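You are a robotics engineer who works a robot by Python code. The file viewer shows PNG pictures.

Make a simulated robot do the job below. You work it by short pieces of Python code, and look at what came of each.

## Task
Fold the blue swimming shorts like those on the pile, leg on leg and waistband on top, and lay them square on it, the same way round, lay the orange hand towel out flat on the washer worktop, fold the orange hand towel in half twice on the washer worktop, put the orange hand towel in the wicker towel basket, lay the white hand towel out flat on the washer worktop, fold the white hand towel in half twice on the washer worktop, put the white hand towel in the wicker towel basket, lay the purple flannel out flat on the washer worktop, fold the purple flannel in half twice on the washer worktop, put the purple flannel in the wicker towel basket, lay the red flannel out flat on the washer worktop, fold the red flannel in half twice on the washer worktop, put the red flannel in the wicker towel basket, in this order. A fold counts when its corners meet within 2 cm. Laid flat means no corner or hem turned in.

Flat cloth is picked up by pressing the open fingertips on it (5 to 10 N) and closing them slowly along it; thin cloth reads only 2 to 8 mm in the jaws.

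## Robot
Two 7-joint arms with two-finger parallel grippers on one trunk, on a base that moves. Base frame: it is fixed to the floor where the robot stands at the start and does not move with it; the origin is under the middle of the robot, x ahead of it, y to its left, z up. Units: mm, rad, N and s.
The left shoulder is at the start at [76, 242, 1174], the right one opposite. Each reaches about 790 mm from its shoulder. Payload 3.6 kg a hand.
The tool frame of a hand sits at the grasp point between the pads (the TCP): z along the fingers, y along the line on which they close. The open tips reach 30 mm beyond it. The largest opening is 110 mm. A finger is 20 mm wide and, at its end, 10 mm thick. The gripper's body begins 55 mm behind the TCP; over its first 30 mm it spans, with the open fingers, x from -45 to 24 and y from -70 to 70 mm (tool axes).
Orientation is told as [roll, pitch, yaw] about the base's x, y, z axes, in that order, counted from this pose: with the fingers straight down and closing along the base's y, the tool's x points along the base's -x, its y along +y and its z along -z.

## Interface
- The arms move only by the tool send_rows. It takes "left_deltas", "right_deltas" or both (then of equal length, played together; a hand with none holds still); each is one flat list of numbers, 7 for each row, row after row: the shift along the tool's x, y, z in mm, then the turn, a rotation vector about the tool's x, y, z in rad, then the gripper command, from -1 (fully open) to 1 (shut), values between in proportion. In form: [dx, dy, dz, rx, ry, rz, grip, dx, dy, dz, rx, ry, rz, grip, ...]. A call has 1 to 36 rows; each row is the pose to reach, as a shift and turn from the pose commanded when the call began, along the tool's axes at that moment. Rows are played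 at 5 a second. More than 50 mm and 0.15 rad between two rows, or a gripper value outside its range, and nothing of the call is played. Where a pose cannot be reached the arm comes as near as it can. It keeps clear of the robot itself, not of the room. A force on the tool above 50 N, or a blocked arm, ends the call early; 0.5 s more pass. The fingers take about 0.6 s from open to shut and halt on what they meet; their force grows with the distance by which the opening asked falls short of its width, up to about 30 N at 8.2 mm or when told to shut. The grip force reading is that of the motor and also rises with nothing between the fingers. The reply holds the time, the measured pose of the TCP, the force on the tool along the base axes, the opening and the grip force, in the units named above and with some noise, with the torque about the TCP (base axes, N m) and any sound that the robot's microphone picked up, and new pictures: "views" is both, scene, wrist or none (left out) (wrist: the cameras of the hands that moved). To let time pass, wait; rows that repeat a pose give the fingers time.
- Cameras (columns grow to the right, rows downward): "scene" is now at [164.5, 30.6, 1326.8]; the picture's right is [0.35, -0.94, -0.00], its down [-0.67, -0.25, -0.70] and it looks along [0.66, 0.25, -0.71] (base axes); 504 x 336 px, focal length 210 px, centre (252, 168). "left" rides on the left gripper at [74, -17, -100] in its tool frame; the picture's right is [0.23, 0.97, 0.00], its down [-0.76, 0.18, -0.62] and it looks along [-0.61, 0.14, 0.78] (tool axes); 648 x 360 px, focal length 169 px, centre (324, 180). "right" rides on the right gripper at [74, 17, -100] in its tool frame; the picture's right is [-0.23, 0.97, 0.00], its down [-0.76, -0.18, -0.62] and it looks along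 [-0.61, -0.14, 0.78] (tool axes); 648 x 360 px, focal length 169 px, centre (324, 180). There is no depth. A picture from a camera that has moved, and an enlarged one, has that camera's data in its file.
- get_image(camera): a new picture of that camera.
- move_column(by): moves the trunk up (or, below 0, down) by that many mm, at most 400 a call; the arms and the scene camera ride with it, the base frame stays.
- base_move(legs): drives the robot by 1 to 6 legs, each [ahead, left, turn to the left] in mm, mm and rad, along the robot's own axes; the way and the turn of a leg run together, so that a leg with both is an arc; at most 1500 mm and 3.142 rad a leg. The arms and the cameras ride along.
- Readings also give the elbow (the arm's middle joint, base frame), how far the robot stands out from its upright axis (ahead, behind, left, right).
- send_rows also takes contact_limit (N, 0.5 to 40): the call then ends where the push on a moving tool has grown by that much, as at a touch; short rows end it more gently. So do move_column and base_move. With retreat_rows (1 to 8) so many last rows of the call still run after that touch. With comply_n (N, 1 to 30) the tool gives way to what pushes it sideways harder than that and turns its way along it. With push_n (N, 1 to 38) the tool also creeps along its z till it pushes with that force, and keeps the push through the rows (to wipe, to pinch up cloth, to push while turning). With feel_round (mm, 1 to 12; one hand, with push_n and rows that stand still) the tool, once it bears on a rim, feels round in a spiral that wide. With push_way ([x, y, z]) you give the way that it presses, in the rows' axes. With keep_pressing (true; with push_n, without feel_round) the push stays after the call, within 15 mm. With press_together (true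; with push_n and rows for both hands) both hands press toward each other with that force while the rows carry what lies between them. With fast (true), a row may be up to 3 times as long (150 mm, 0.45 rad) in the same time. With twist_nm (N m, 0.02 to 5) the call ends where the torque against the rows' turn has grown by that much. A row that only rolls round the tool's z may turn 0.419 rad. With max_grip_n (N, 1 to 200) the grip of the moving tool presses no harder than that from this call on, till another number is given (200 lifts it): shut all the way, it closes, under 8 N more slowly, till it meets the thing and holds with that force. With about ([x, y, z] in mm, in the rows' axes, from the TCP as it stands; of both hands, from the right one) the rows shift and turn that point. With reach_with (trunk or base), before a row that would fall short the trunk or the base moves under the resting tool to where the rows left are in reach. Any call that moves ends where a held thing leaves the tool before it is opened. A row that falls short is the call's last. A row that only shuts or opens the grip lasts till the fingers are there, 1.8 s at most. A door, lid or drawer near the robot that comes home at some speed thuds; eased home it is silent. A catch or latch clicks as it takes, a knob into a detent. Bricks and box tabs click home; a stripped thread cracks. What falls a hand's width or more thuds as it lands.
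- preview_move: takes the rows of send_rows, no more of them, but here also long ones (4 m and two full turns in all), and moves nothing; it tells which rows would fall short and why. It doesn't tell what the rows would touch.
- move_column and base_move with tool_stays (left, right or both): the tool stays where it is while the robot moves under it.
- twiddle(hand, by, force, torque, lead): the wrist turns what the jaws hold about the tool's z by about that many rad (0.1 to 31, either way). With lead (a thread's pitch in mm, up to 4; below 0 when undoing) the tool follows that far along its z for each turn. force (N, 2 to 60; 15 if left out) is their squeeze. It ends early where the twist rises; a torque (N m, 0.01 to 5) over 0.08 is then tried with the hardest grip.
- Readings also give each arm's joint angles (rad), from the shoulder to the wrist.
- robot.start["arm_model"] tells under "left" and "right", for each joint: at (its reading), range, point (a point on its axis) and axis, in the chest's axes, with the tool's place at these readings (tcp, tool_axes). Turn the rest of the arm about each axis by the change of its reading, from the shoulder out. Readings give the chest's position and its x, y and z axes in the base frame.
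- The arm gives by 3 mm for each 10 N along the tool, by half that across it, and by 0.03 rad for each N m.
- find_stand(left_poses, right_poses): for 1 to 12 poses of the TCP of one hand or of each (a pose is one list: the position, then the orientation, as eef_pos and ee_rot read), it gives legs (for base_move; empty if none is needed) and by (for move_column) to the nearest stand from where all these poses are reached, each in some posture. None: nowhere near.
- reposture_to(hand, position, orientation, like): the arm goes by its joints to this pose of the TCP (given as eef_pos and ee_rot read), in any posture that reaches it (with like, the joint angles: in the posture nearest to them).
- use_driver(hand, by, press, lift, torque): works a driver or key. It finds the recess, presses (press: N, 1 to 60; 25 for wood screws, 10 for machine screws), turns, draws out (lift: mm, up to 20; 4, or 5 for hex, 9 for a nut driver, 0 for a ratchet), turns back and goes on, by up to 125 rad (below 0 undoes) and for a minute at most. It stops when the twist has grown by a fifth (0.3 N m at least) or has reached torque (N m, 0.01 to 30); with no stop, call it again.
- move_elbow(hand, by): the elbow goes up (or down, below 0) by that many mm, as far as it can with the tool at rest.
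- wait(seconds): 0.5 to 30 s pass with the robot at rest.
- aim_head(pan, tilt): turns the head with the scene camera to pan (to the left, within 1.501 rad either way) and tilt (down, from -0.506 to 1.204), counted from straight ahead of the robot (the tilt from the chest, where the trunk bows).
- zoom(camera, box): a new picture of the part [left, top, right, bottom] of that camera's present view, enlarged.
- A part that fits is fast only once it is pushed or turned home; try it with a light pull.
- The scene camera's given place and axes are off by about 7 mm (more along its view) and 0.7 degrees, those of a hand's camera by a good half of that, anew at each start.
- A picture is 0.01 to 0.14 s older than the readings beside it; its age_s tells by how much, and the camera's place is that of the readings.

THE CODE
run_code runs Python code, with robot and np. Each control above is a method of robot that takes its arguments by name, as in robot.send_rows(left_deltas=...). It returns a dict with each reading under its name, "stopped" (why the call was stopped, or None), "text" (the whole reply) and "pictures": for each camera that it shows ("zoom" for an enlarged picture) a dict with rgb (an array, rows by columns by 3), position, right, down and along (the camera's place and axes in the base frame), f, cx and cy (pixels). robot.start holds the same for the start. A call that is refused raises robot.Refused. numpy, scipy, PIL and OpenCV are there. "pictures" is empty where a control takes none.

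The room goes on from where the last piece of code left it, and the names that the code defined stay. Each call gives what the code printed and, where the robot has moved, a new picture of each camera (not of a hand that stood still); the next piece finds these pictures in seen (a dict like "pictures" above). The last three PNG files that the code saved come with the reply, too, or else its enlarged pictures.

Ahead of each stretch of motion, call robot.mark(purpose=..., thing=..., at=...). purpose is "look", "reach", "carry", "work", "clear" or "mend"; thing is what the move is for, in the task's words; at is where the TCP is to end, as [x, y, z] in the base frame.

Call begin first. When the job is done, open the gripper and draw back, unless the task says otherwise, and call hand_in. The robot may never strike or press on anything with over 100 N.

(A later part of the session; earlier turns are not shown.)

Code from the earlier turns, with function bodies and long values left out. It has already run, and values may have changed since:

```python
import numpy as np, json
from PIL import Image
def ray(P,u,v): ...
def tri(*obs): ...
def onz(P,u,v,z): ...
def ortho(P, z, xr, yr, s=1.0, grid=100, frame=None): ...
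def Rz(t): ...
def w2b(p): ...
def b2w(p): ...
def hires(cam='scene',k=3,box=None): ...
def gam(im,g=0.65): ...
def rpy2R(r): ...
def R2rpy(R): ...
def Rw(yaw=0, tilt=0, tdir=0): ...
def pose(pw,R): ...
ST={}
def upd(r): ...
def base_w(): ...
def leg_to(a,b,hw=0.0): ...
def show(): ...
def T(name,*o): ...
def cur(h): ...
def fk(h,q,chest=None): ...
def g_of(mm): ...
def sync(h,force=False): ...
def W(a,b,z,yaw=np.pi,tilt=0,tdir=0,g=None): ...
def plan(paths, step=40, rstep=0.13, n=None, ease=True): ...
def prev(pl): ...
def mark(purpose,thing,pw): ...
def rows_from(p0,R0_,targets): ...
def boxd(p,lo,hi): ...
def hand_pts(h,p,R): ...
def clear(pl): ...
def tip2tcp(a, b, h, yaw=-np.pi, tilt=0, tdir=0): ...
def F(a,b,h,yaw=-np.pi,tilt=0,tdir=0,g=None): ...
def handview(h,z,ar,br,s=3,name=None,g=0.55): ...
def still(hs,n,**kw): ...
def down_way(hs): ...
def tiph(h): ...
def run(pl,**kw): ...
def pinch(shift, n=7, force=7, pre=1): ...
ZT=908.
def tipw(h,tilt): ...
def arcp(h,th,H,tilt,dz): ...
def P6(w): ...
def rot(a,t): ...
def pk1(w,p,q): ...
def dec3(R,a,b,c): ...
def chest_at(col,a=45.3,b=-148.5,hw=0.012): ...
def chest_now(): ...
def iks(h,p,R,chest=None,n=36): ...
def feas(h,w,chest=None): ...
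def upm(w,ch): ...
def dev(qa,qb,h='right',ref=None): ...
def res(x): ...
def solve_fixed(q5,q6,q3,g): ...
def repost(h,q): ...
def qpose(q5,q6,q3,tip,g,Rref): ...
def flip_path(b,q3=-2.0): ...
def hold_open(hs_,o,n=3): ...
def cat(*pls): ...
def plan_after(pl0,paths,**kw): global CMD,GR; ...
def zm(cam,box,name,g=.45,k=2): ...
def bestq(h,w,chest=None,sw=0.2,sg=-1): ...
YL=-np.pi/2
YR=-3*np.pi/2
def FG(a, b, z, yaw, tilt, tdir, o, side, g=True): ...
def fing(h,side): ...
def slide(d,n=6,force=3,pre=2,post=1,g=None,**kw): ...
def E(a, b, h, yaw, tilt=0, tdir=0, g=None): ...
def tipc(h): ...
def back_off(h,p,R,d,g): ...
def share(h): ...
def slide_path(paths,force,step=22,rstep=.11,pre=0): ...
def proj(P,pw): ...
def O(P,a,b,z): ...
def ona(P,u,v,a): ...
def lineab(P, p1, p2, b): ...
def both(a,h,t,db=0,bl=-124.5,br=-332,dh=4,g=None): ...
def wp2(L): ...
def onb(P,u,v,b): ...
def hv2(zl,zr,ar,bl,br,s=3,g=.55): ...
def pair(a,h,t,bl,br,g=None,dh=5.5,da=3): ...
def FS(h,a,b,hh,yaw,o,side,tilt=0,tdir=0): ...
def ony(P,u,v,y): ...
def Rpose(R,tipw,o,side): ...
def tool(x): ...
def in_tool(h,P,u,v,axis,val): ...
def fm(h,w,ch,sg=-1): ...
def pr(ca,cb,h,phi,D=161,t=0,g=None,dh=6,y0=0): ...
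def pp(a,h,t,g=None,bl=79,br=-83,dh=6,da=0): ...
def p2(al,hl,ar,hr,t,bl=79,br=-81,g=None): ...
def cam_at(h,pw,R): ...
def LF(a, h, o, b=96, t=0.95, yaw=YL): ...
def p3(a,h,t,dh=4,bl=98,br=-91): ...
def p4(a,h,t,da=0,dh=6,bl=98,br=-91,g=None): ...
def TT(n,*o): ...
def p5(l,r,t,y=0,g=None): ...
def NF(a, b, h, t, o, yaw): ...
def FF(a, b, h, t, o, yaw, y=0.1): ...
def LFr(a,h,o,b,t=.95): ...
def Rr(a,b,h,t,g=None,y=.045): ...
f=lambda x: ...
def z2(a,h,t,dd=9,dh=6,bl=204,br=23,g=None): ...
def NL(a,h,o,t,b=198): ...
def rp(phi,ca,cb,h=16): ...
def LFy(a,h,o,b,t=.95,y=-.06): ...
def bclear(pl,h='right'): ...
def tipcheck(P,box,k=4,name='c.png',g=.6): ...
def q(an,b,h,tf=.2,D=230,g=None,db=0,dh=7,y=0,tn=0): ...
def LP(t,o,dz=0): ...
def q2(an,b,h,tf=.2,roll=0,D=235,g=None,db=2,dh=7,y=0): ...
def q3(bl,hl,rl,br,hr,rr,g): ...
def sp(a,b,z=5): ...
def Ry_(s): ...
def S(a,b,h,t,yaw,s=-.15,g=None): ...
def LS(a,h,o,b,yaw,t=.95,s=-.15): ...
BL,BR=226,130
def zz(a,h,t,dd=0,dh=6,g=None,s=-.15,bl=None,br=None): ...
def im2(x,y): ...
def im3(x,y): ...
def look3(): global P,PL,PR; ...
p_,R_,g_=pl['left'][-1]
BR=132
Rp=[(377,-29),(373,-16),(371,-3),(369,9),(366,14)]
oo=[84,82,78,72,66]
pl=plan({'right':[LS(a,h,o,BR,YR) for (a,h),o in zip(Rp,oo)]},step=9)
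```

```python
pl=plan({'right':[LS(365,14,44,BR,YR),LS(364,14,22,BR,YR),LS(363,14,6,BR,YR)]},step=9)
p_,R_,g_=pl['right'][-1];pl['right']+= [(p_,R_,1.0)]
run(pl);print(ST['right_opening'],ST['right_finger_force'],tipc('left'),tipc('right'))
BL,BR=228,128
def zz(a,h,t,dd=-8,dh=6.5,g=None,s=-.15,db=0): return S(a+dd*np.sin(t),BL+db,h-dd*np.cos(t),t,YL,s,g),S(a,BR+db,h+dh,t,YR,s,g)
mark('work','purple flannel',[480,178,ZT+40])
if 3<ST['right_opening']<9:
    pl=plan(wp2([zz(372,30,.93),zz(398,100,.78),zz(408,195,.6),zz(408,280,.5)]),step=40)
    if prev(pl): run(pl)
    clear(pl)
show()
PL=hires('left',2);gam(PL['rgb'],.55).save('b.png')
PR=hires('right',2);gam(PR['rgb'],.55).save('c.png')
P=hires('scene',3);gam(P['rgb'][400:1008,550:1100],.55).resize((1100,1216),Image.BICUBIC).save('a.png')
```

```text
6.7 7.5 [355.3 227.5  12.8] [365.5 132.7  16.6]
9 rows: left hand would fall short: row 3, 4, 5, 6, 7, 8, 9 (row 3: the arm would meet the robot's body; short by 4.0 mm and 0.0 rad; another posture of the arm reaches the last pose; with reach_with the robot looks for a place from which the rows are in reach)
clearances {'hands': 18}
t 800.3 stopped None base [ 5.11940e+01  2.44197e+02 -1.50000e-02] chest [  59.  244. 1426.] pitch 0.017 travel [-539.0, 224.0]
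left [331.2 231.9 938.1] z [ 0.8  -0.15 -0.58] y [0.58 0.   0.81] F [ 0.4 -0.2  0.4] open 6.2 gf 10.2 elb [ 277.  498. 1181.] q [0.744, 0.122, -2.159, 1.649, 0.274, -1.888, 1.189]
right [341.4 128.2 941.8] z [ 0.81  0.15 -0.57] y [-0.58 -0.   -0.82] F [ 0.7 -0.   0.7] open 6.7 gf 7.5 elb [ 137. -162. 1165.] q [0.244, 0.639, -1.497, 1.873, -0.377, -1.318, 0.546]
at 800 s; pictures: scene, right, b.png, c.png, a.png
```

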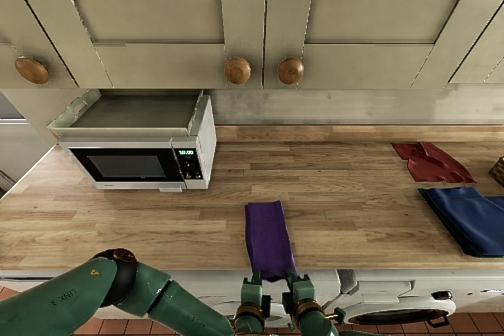

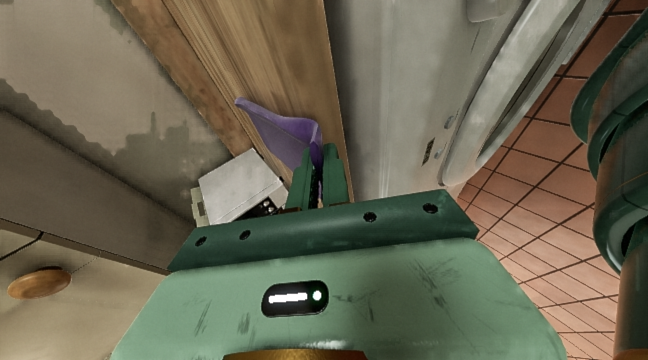

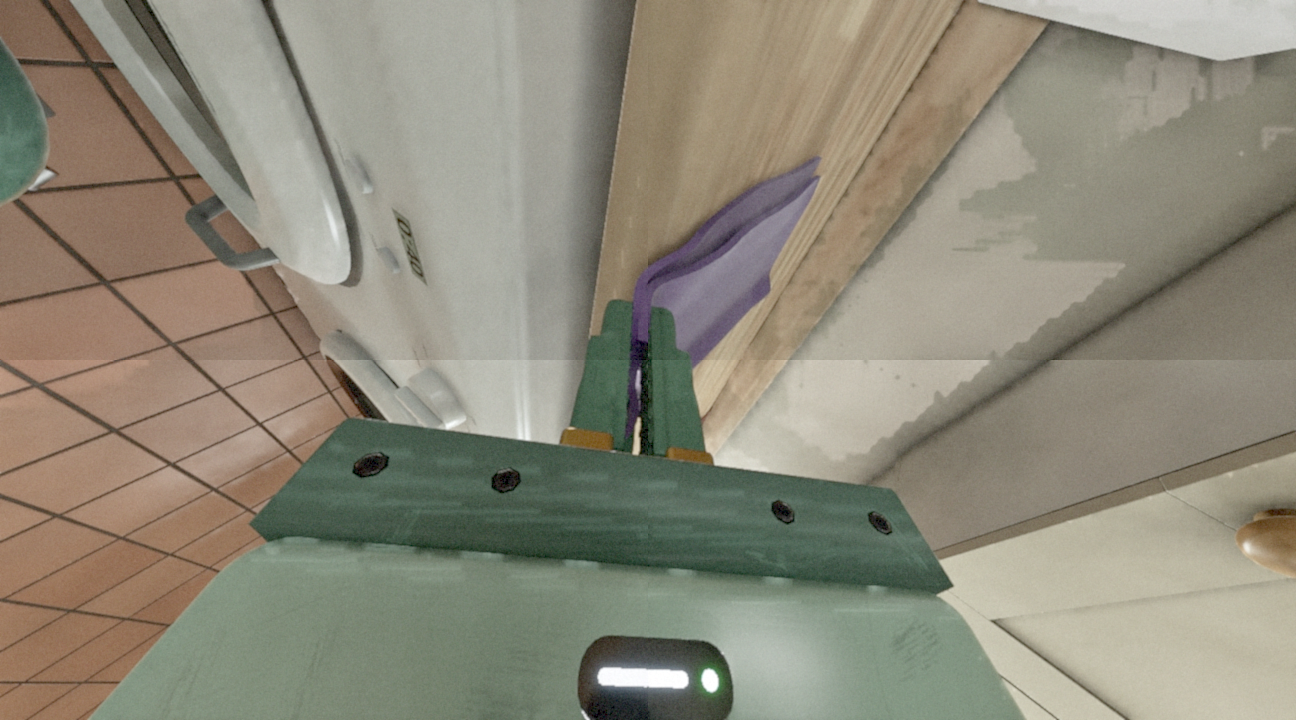

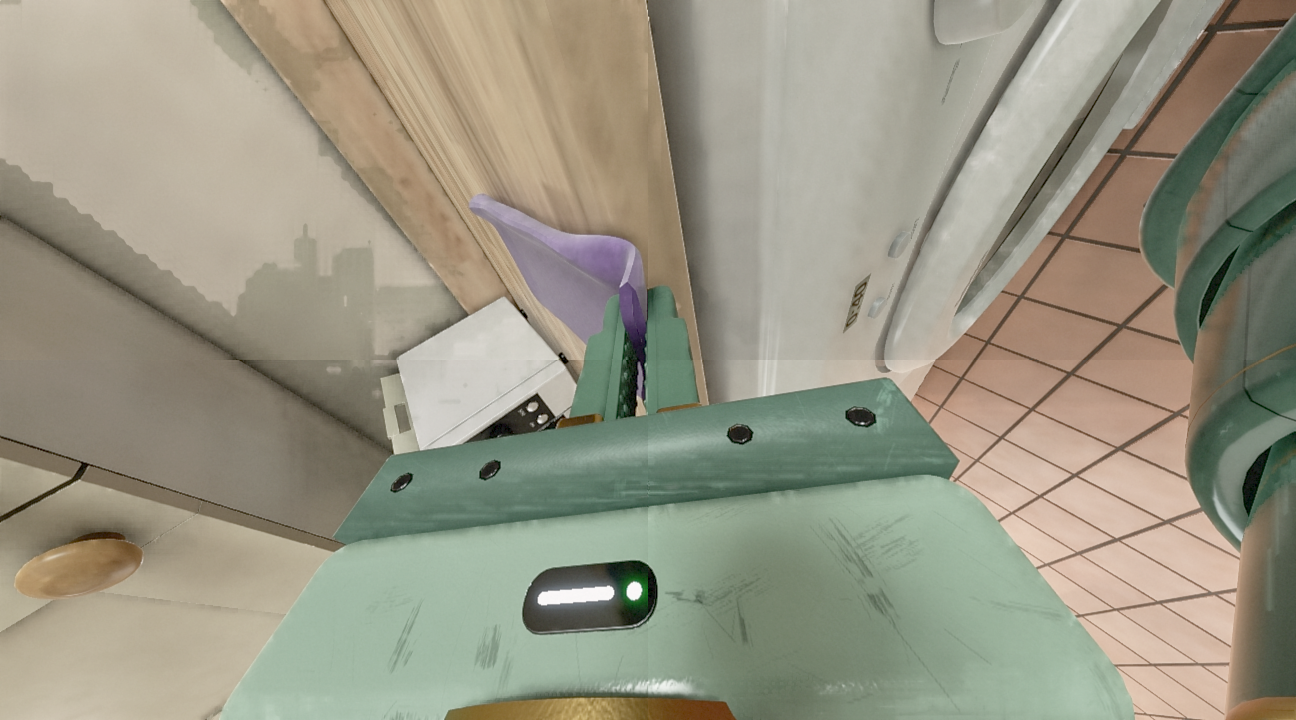

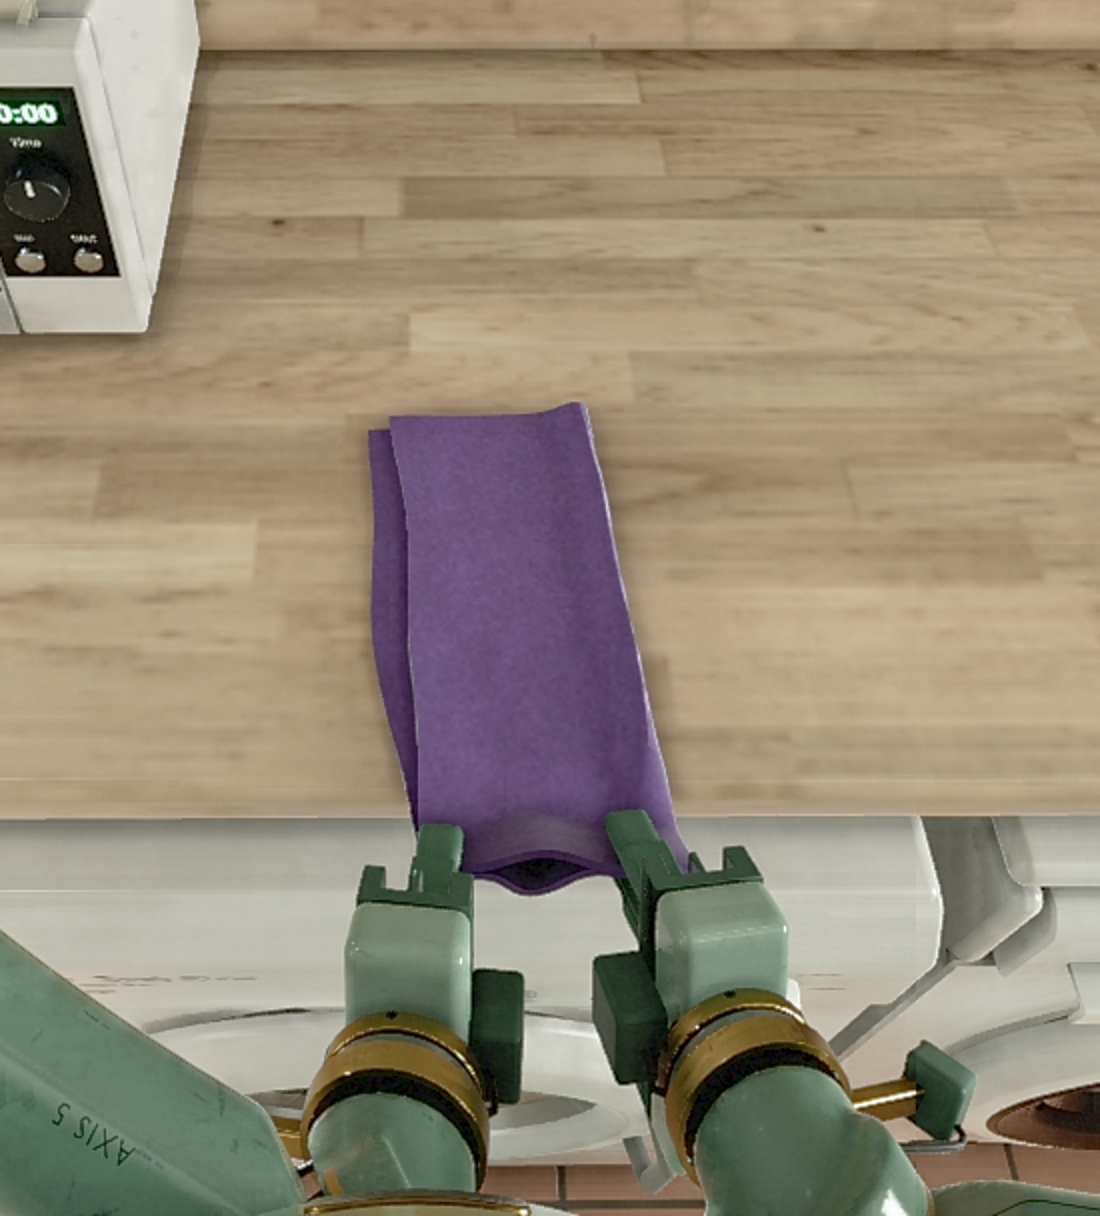

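```python
for L_ in ([zz(378,28,.88),zz(412,95,.68),zz(420,195,.52),zz(415,280,.45)],[zz(385,28,.88),zz(425,95,.7),zz(435,195,.55),zz(430,280,.5)]):
    pl=plan(wp2(L_),step=40)
    if prev(pl): clear(pl);break
tst=plan_after(pl,wp2([zz(440,245,.5),zz(530,189,.6),zz(592,110,.76),zz(532,78,.86),zz(497,21,.95)]),step=48);prev(tst);clear(tst)
```

```text
10 rows: every row is in reach
clearances {'hands': 17}
21 rows: every row is in reach
clearances {('left', 'top'): 10, ('right', 'top'): 12, 'hands': 17}
at 800 s; pictures: scene
```

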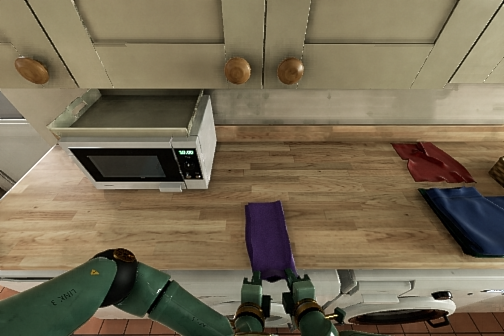

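```python
run(pl);show()
PL=hires('left',2);gam(PL['rgb'],.55).save('b.png')
PR=hires('right',2);gam(PR['rgb'],.55).save('c.png')
P=hires('scene',3);gam(P['rgb'][400:1008,550:1100],.55).resize((1100,1216),Image.BICUBIC).save('a.png')
```

```text
t 802.8 stopped None base [ 5.11940e+01  2.44197e+02 -1.50000e-02] chest [  59.  244. 1426.] pitch 0.017 travel [-539.0, 224.0]
left [ 398.1  232.1 1222.9] z [ 0.43 -0.15 -0.89] y [ 0.9  -0.    0.44] F [ 0.5 -0.5 -0.1] open 6.0 gf 9.7 elb [ 386.  541. 1379.] q [1.433, 0.283, -1.56, 2.194, 1.616, -1.993, 0.937]
right [ 400.9  124.  1221.6] z [ 0.43  0.15 -0.89] y [-0.9   0.   -0.44] F [0.6 0.2 0.5] open 6.7 gf 6.9 elb [ 294. -170. 1280.] q [0.946, 0.654, -1.059, 2.44, 1.653, -2.278, 0.653]
at 808 s; pictures: scene, right, left, b.png, c.png, a.png
```

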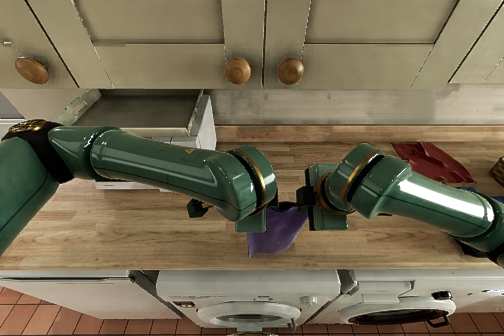

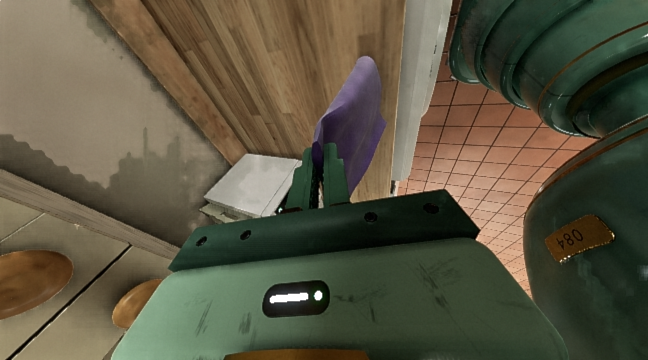

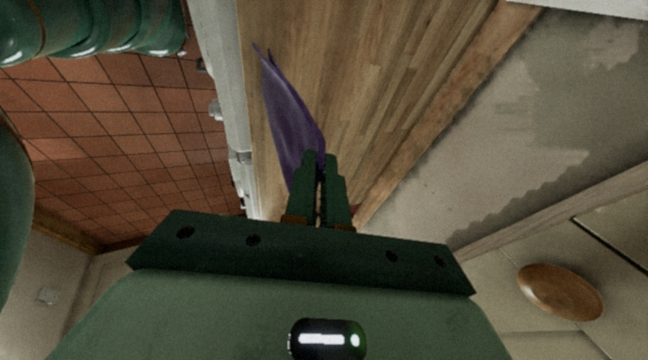

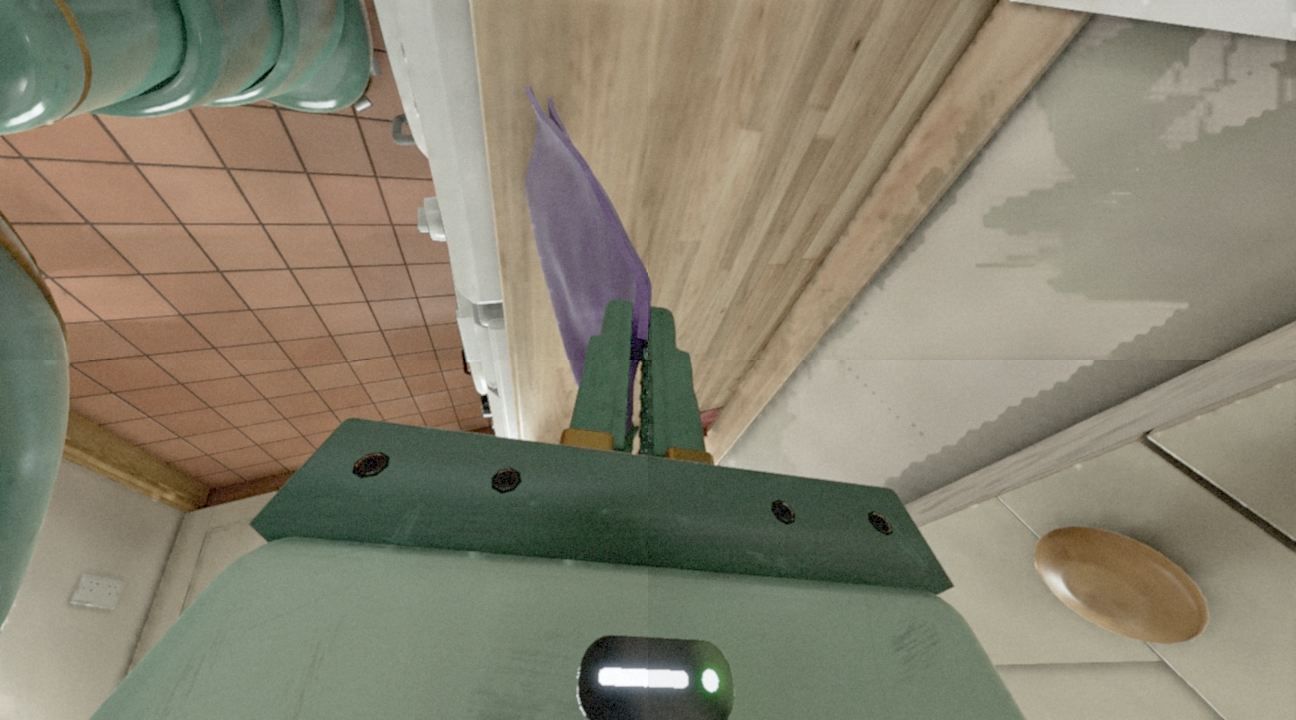

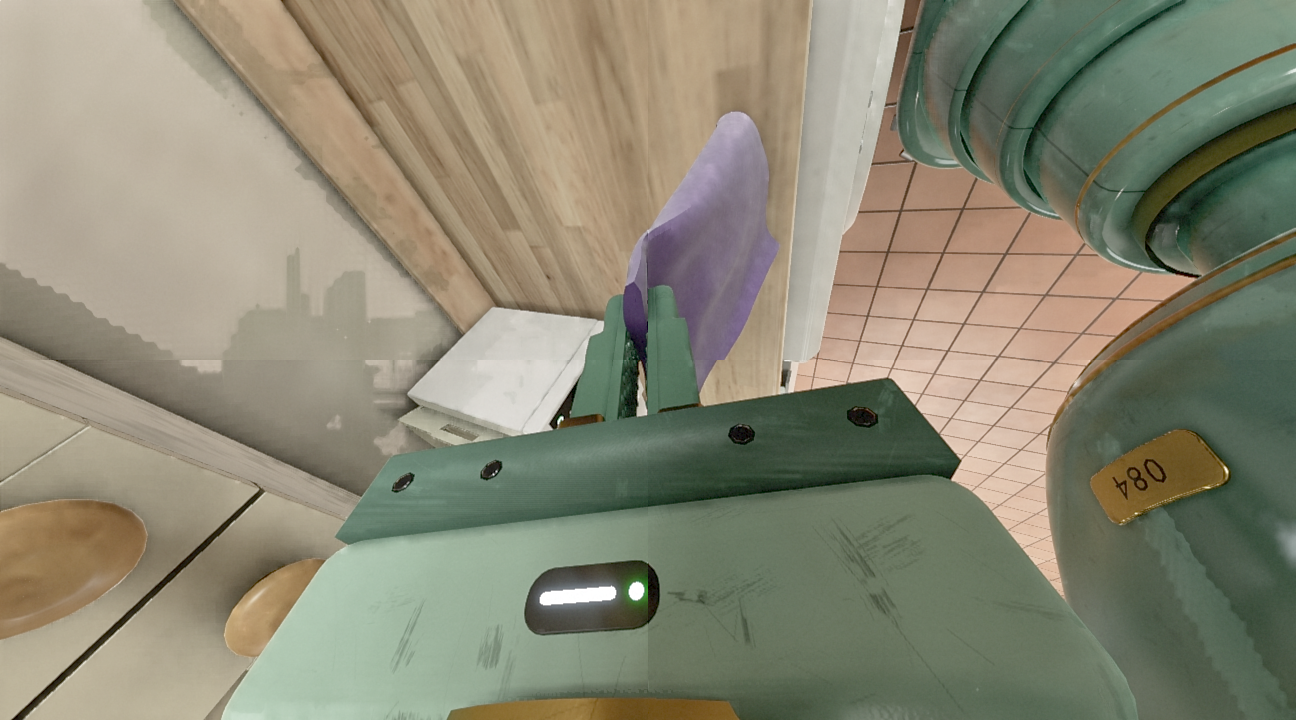

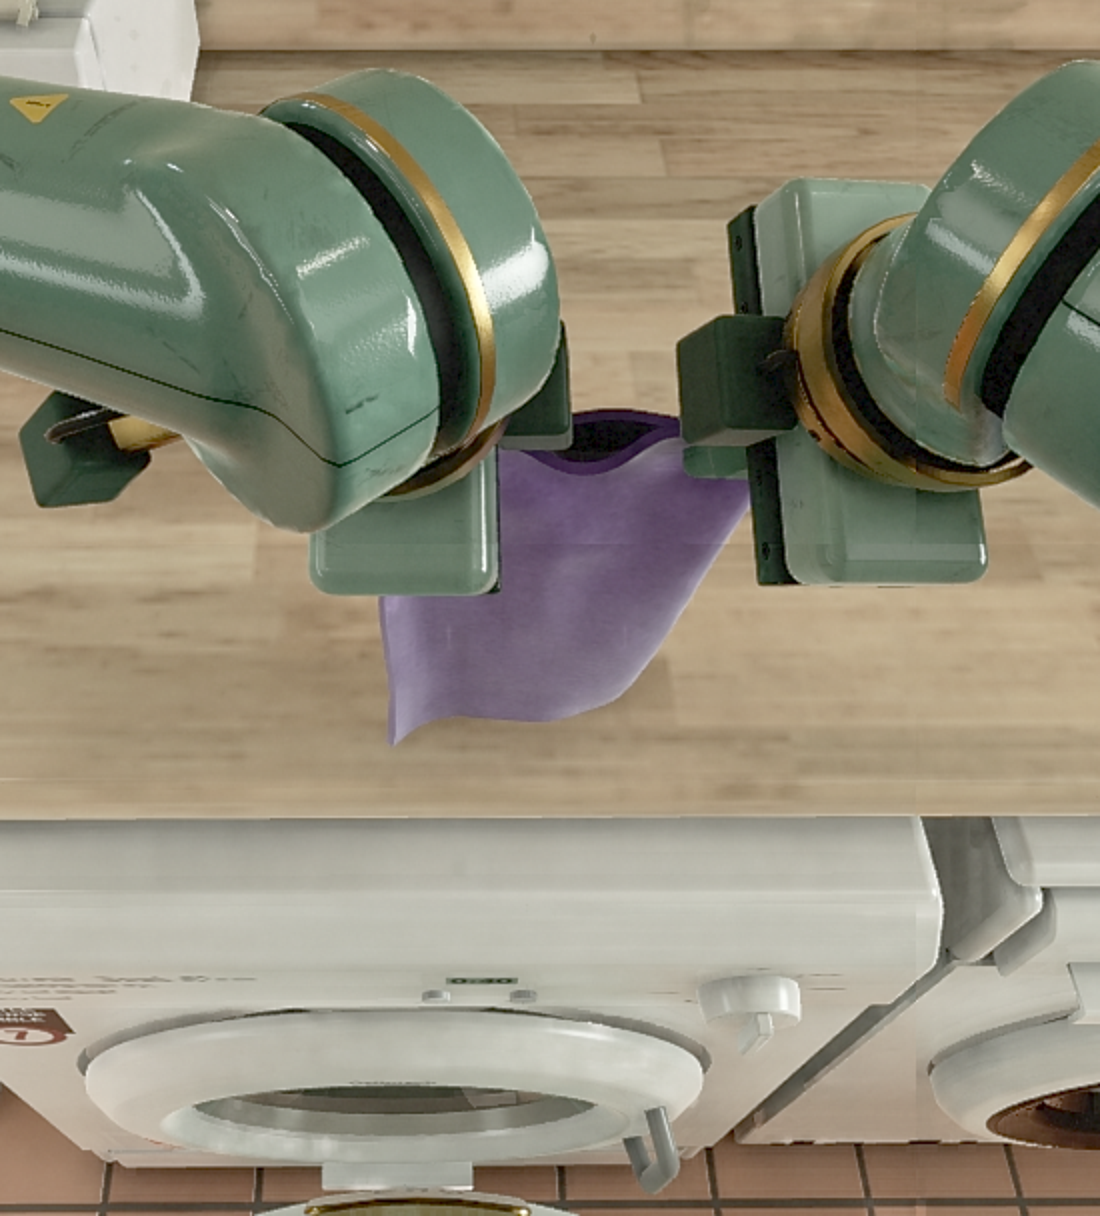

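```python
TT('inner(near) corner',(P,550+392/2,400+745/2),(PL,529,88),(PR,778,247))
TT('inner(near) corner',(P,550+392/2,400+745/2),(PL,529,88))
TT('inner(near) corner',(PL,529,88),(PR,778,247))
TT('fold end',(P,550+610/2,400+703/2),(PR,738,113))
for z in (15,25,35): print(z,onz(PL,550,98,ZT+z),onz(PL,529,88,ZT+z))
print(tipc('left'),tipc('right'))
Z=zm('left',[240,30,330,110],'a.png',g=.55,k=2)
```

```text
inner(near) corner [403.2 248.6  38.4] [2.7 6.3 4. ]
inner(near) corner [408.  247.7  28.7] [4.2 4.2]
inner(near) corner [403.8 247.4  40.9] [5.1 5.1]
fold end [447.  132.3 -15.1] [3.9 3.9]
15 [340.3 355.9 923. ] [322. 355. 923.]
25 [337.4 357.3 933. ] [319.6 356.4 933. ]
35 [334.6 358.7 943. ] [317.2 357.9 943. ]
[411.  227.6 288.2] [414.  128.4 286.9]
at 808 s; pictures: a.png
```

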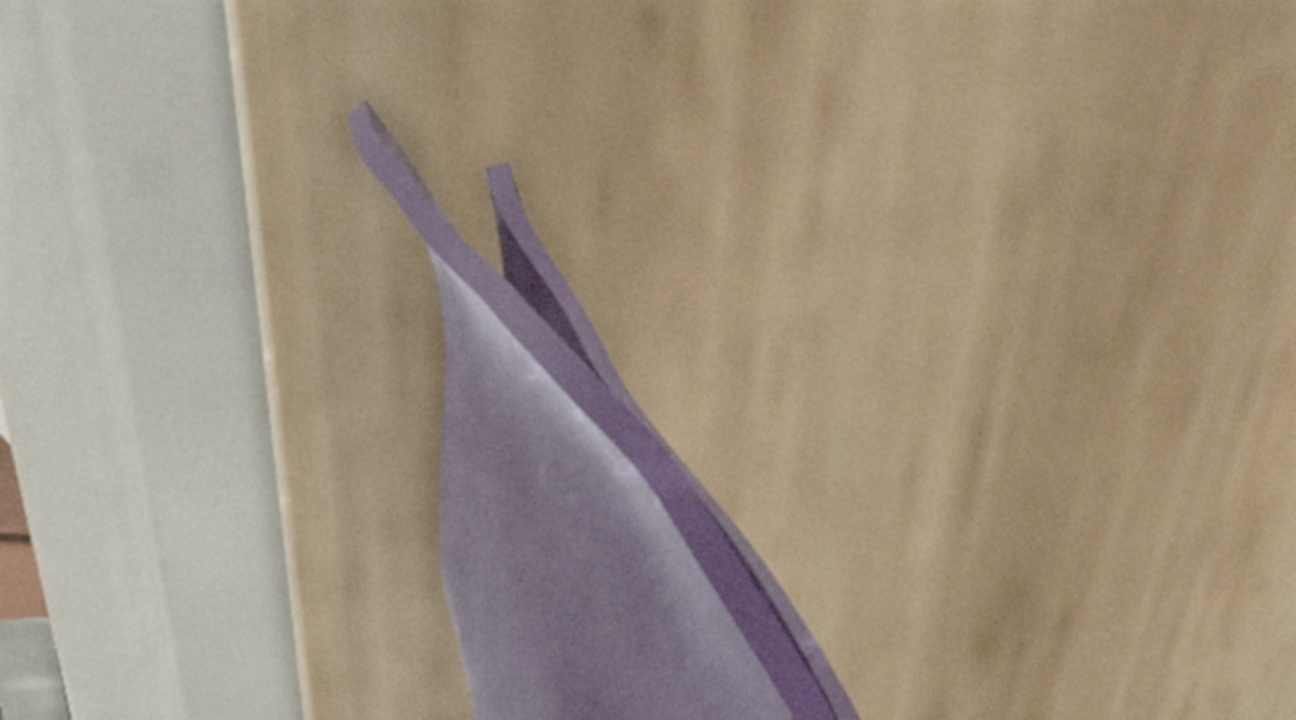

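```python
pl=plan(wp2([zz(421,260,.46),zz(444,243,.48),zz(486,224,.52),zz(534,190,.6),zz(574,145,.68),zz(594,112,.76)]),step=26)
if prev(pl) and clear(pl): run(pl)
show()
PL=hires('left',2);gam(PL['rgb'],.55).save('b.png')
PR=hires('right',2);gam(PR['rgb'],.55).save('c.png')
P=hires('scene',3);gam(P['rgb'][400:1008,550:1100],.55).resize((1100,1216),Image.BICUBIC).save('a.png')
```

```text
12 rows: every row is in reach
clearances {'hands': 18}
t 810.8 stopped None base [ 5.11940e+01  2.44197e+02 -1.50000e-02] chest [  60.  244. 1426.] pitch 0.018 travel [-539.0, 224.0]
left [ 567.5  232.1 1047.2] z [ 0.68 -0.15 -0.72] y [ 0.73 -0.    0.69] F [ 0.4 -0.8  0.3] open 6.2 gf 9.5 elb [ 350.  523. 1269.] q [1.07, 0.223, -1.674, 1.464, 0.639, -1.278, 0.367]
right [ 573.7  124.3 1048.4] z [ 0.68  0.15 -0.72] y [-0.73 -0.   -0.69] F [0.2 0.4 0.6] open 6.6 gf 7.0 elb [ 258. -124. 1204.] q [0.656, 0.49, -1.079, 1.655, 0.548, -1.213, -0.204]
at 811 s; pictures: scene, right, left, b.png, c.png, a.png
```

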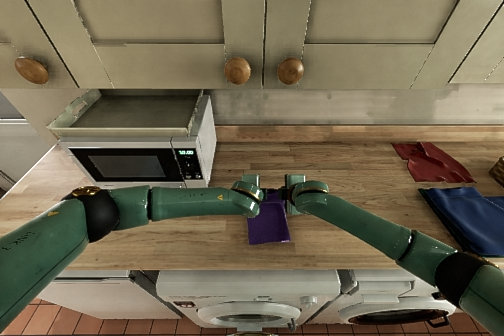

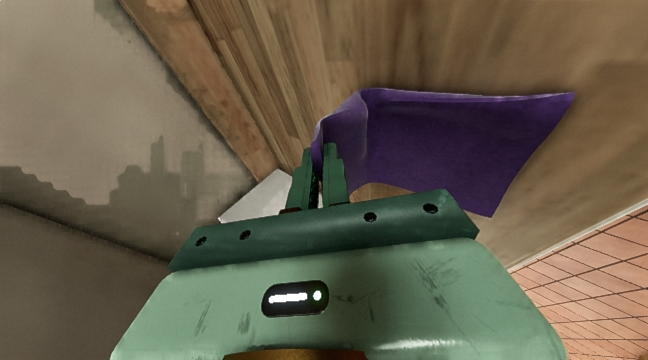

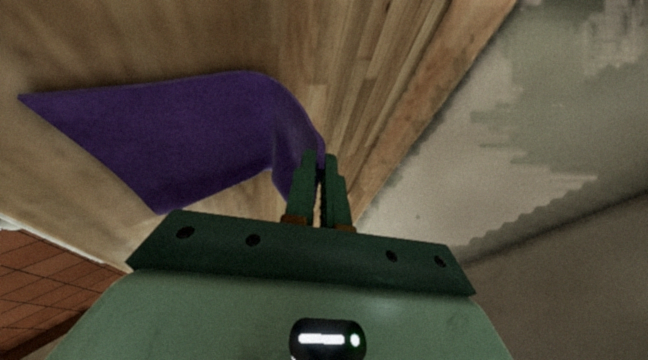

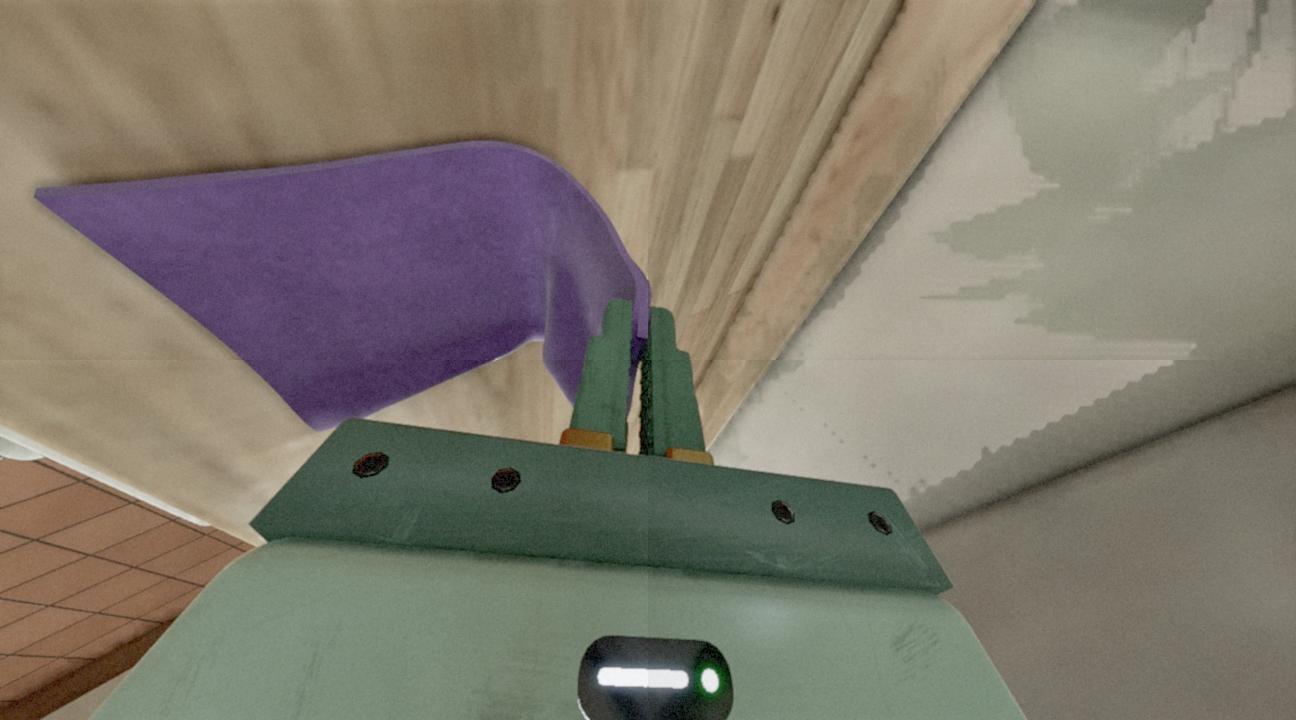

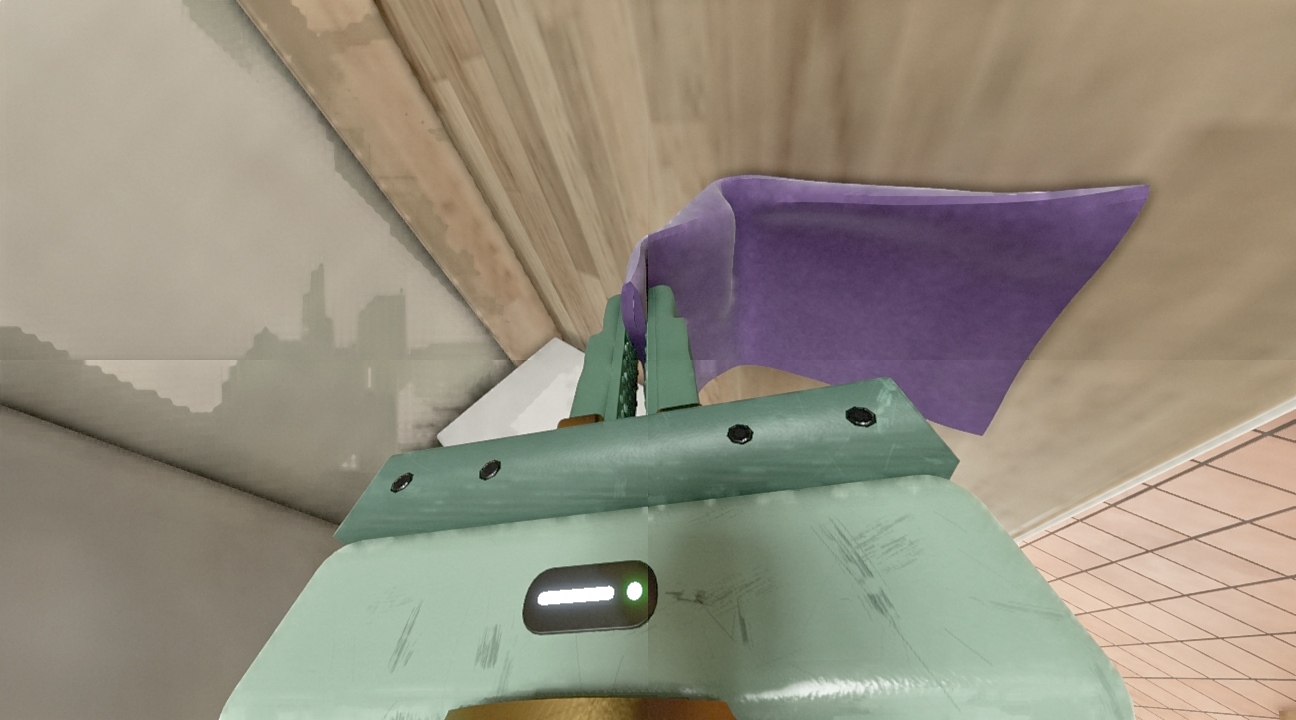

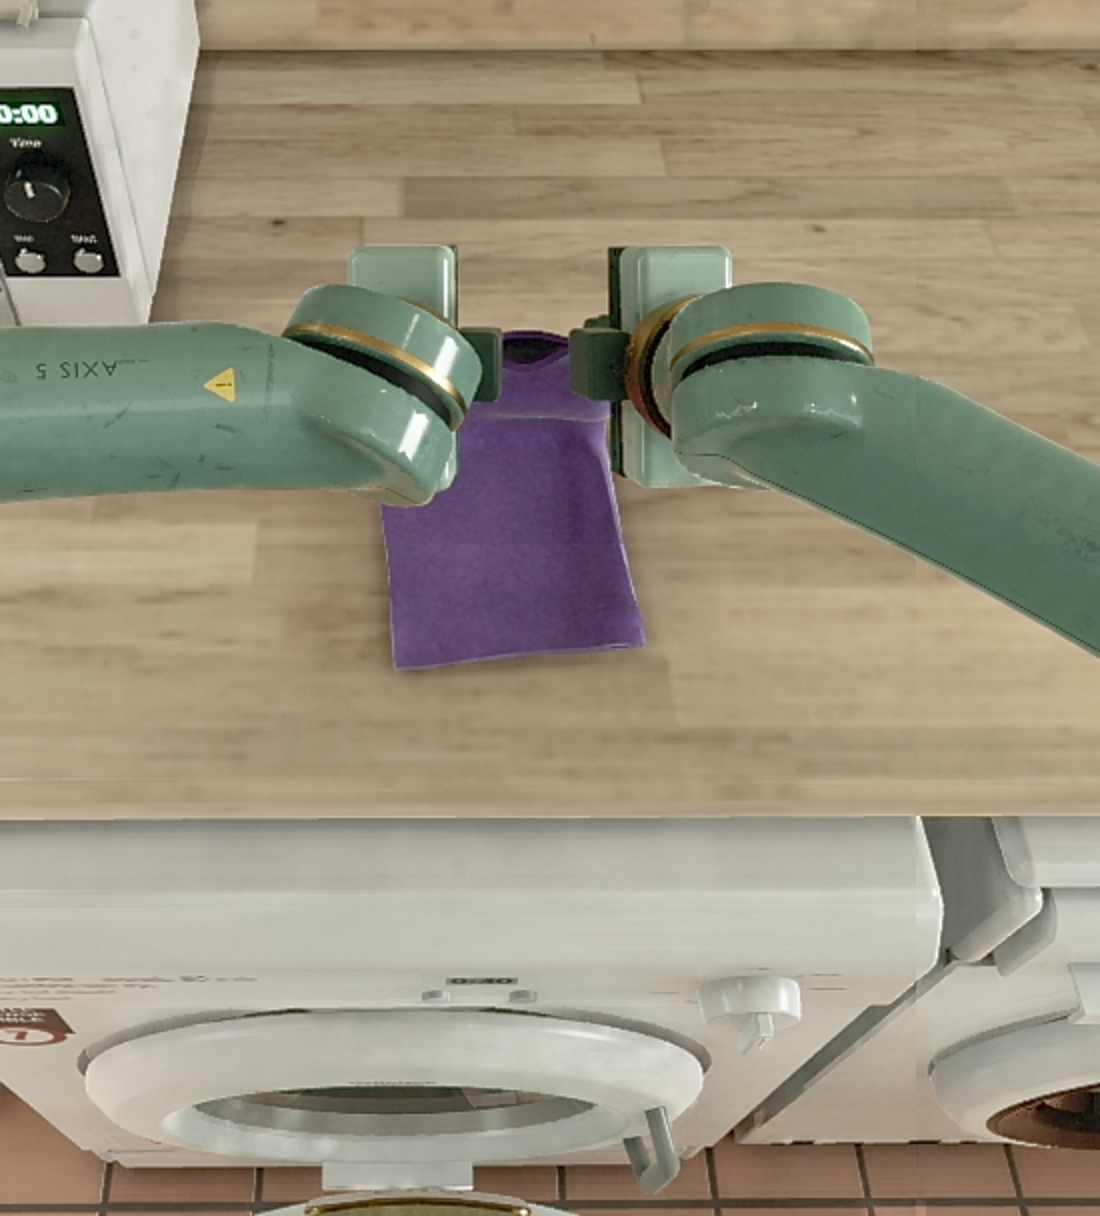

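```python
def zw(Pc,u,v,z): return (b2w(onz(Pc,u,v,ZT+z))-[0,0,ZT]).round(1)
print('scene corner',zw(P,550+396/2,400+670/2,6),'fold end',zw(P,550+647/2,400+645/2,10))
print('left cam',zw(PL,35,196,7),zw(PL,35,196,13),' right cam fold',zw(PR,1150,186,17),'corner',zw(PR,985,435,13))
gam(ortho(P,ZT+6,(420,640),(90,280),s=5,grid=50,frame=w2b),.55).save('a.png')
Z=zm('left',[0,60,108,120],'b.png',g=.5,k=2)
Z=zm('right',[470,80,600,230],'c.png',g=.5,k=2)
print(tipc('left'),tipc('right'))
```

```text
scene corner [453.5 248.6   6. ] fold end [464.4 111.3  10. ]
left cam [439.1 241.4   7. ] [441.  243.9  13. ]  right cam fold [468. 109.  17.] corner [453.5 252.1  13. ]
[587.9 227.6 117.7] [594.  128.7 118.8]
at 811 s; pictures: a.png, b.png, c.png
```

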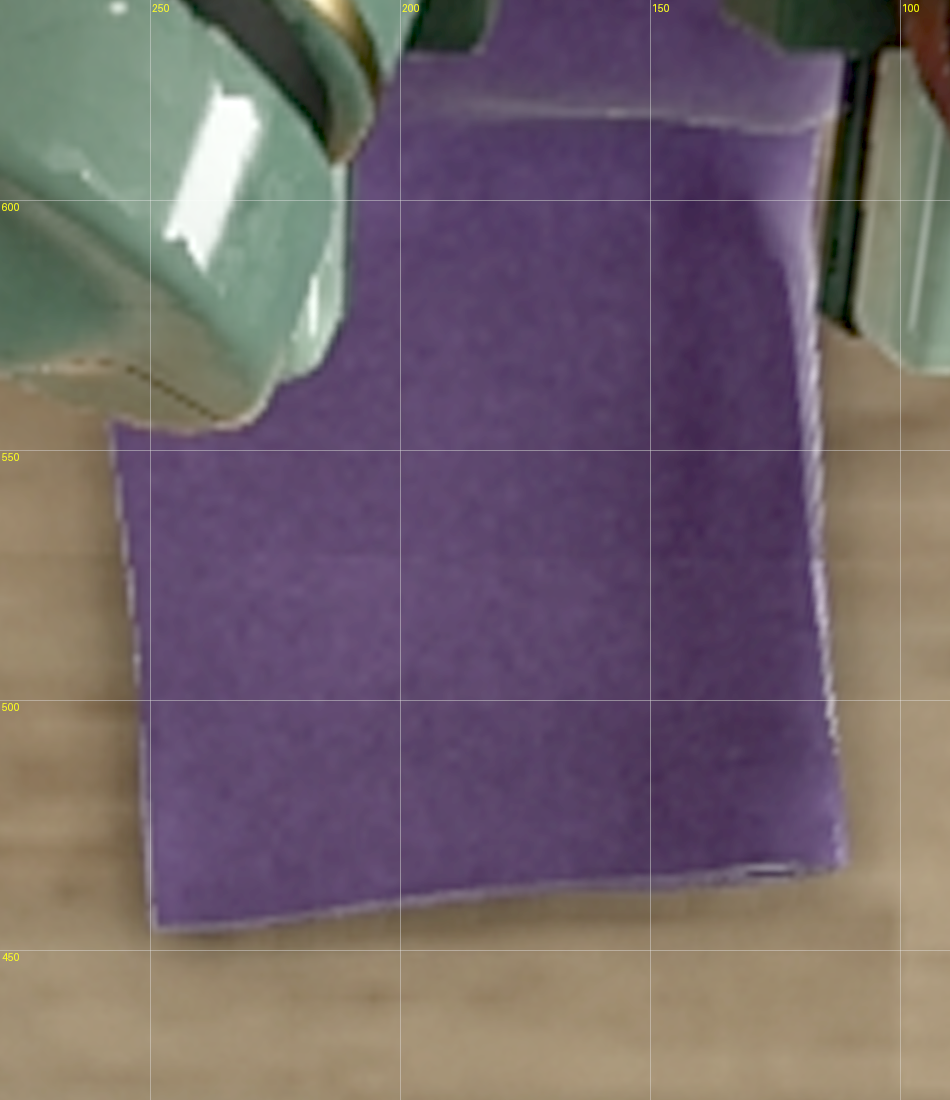

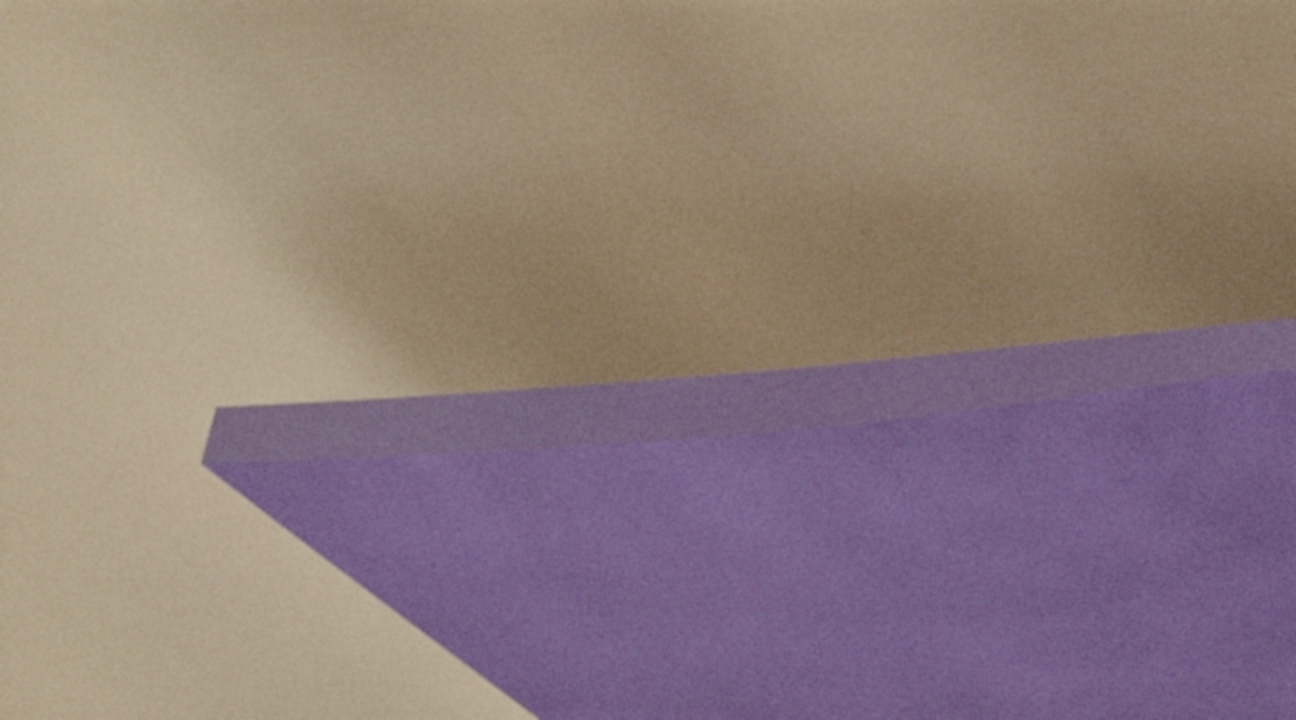

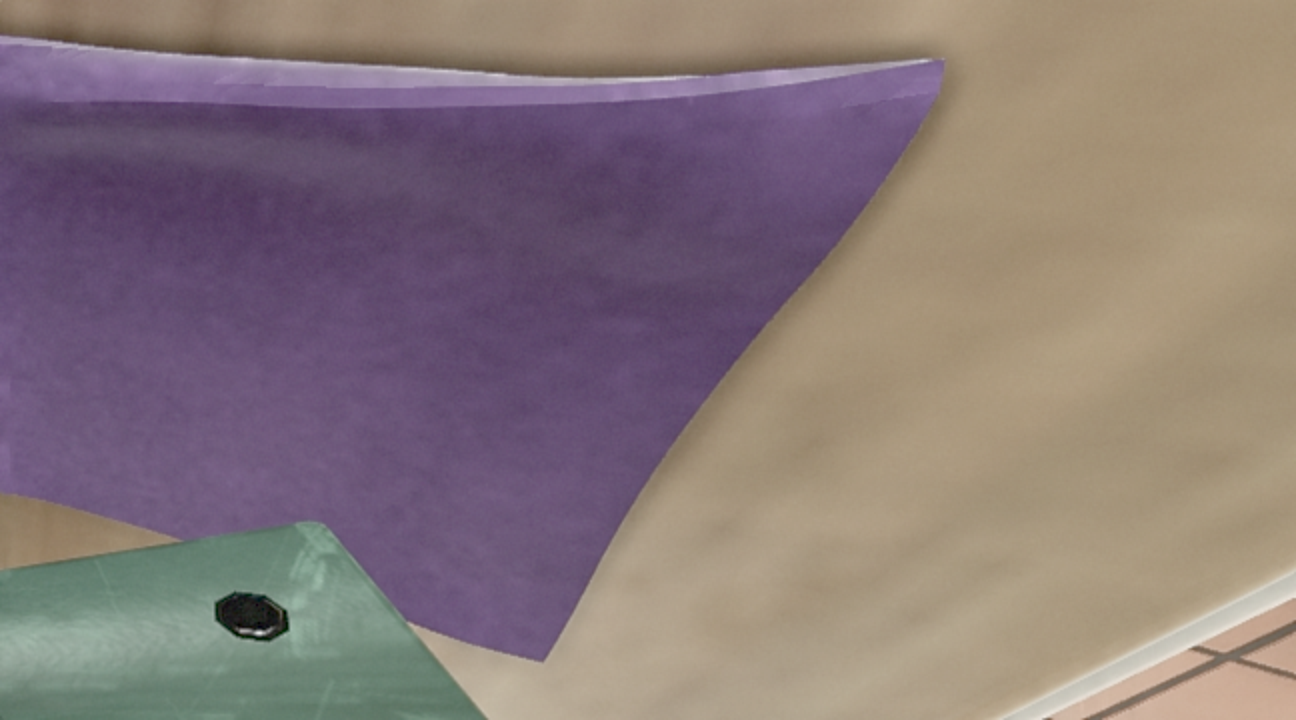

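```python
pl=plan(wp2([zz(567,103,.8,db=1),zz(533,88,.86,db=3),zz(501,60,.92,db=5),zz(485,37,.95,db=5.5)]),step=20)
if prev(pl) and clear(pl): run(pl)
show();print(tipc('left'),tipc('right'))
PL=hires('left',2);gam(PL['rgb'][100:550,250:950],.55).resize((1400,900),Image.BICUBIC).save('b.png')
PR=hires('right',2);gam(PR['rgb'][100:550,400:1100],.55).resize((1400,900),Image.BICUBIC).save('c.png')
P=hires('scene',3);gam(ortho(P,ZT+6,(420,640),(90,280),s=5,grid=50,frame=w2b),.55).save('a.png')
```

```text
9 rows: every row is in reach
clearances {'hands': 18}
t 813.1 stopped None base [ 5.11940e+01  2.44197e+02 -1.50000e-02] chest [  59.  244. 1427.] pitch 0.017 travel [-539.0, 224.0]
left [453.8 238.1 967.1] z [ 0.8  -0.15 -0.58] y [ 0.59 -0.    0.81] F [ 0.5 -1.3  0.1] open 6.2 gf 10.4 elb [ 291.  530. 1197.] q [0.777, 0.243, -1.826, 1.567, 0.136, -1.477, 0.744]
right [461.4 129.9 968.9] z [ 0.8   0.15 -0.57] y [-0.58 -0.   -0.81] F [0.2 1.1 0.7] open 6.6 gf 6.8 elb [ 160. -134. 1157.] q [0.281, 0.532, -1.143, 1.749, -0.183, -1.049, 0.113]
[477.8 233.5  41.7] [485.6 134.5  43.7]
at 813 s; pictures: scene, right, left, b.png, c.png, a.png
```

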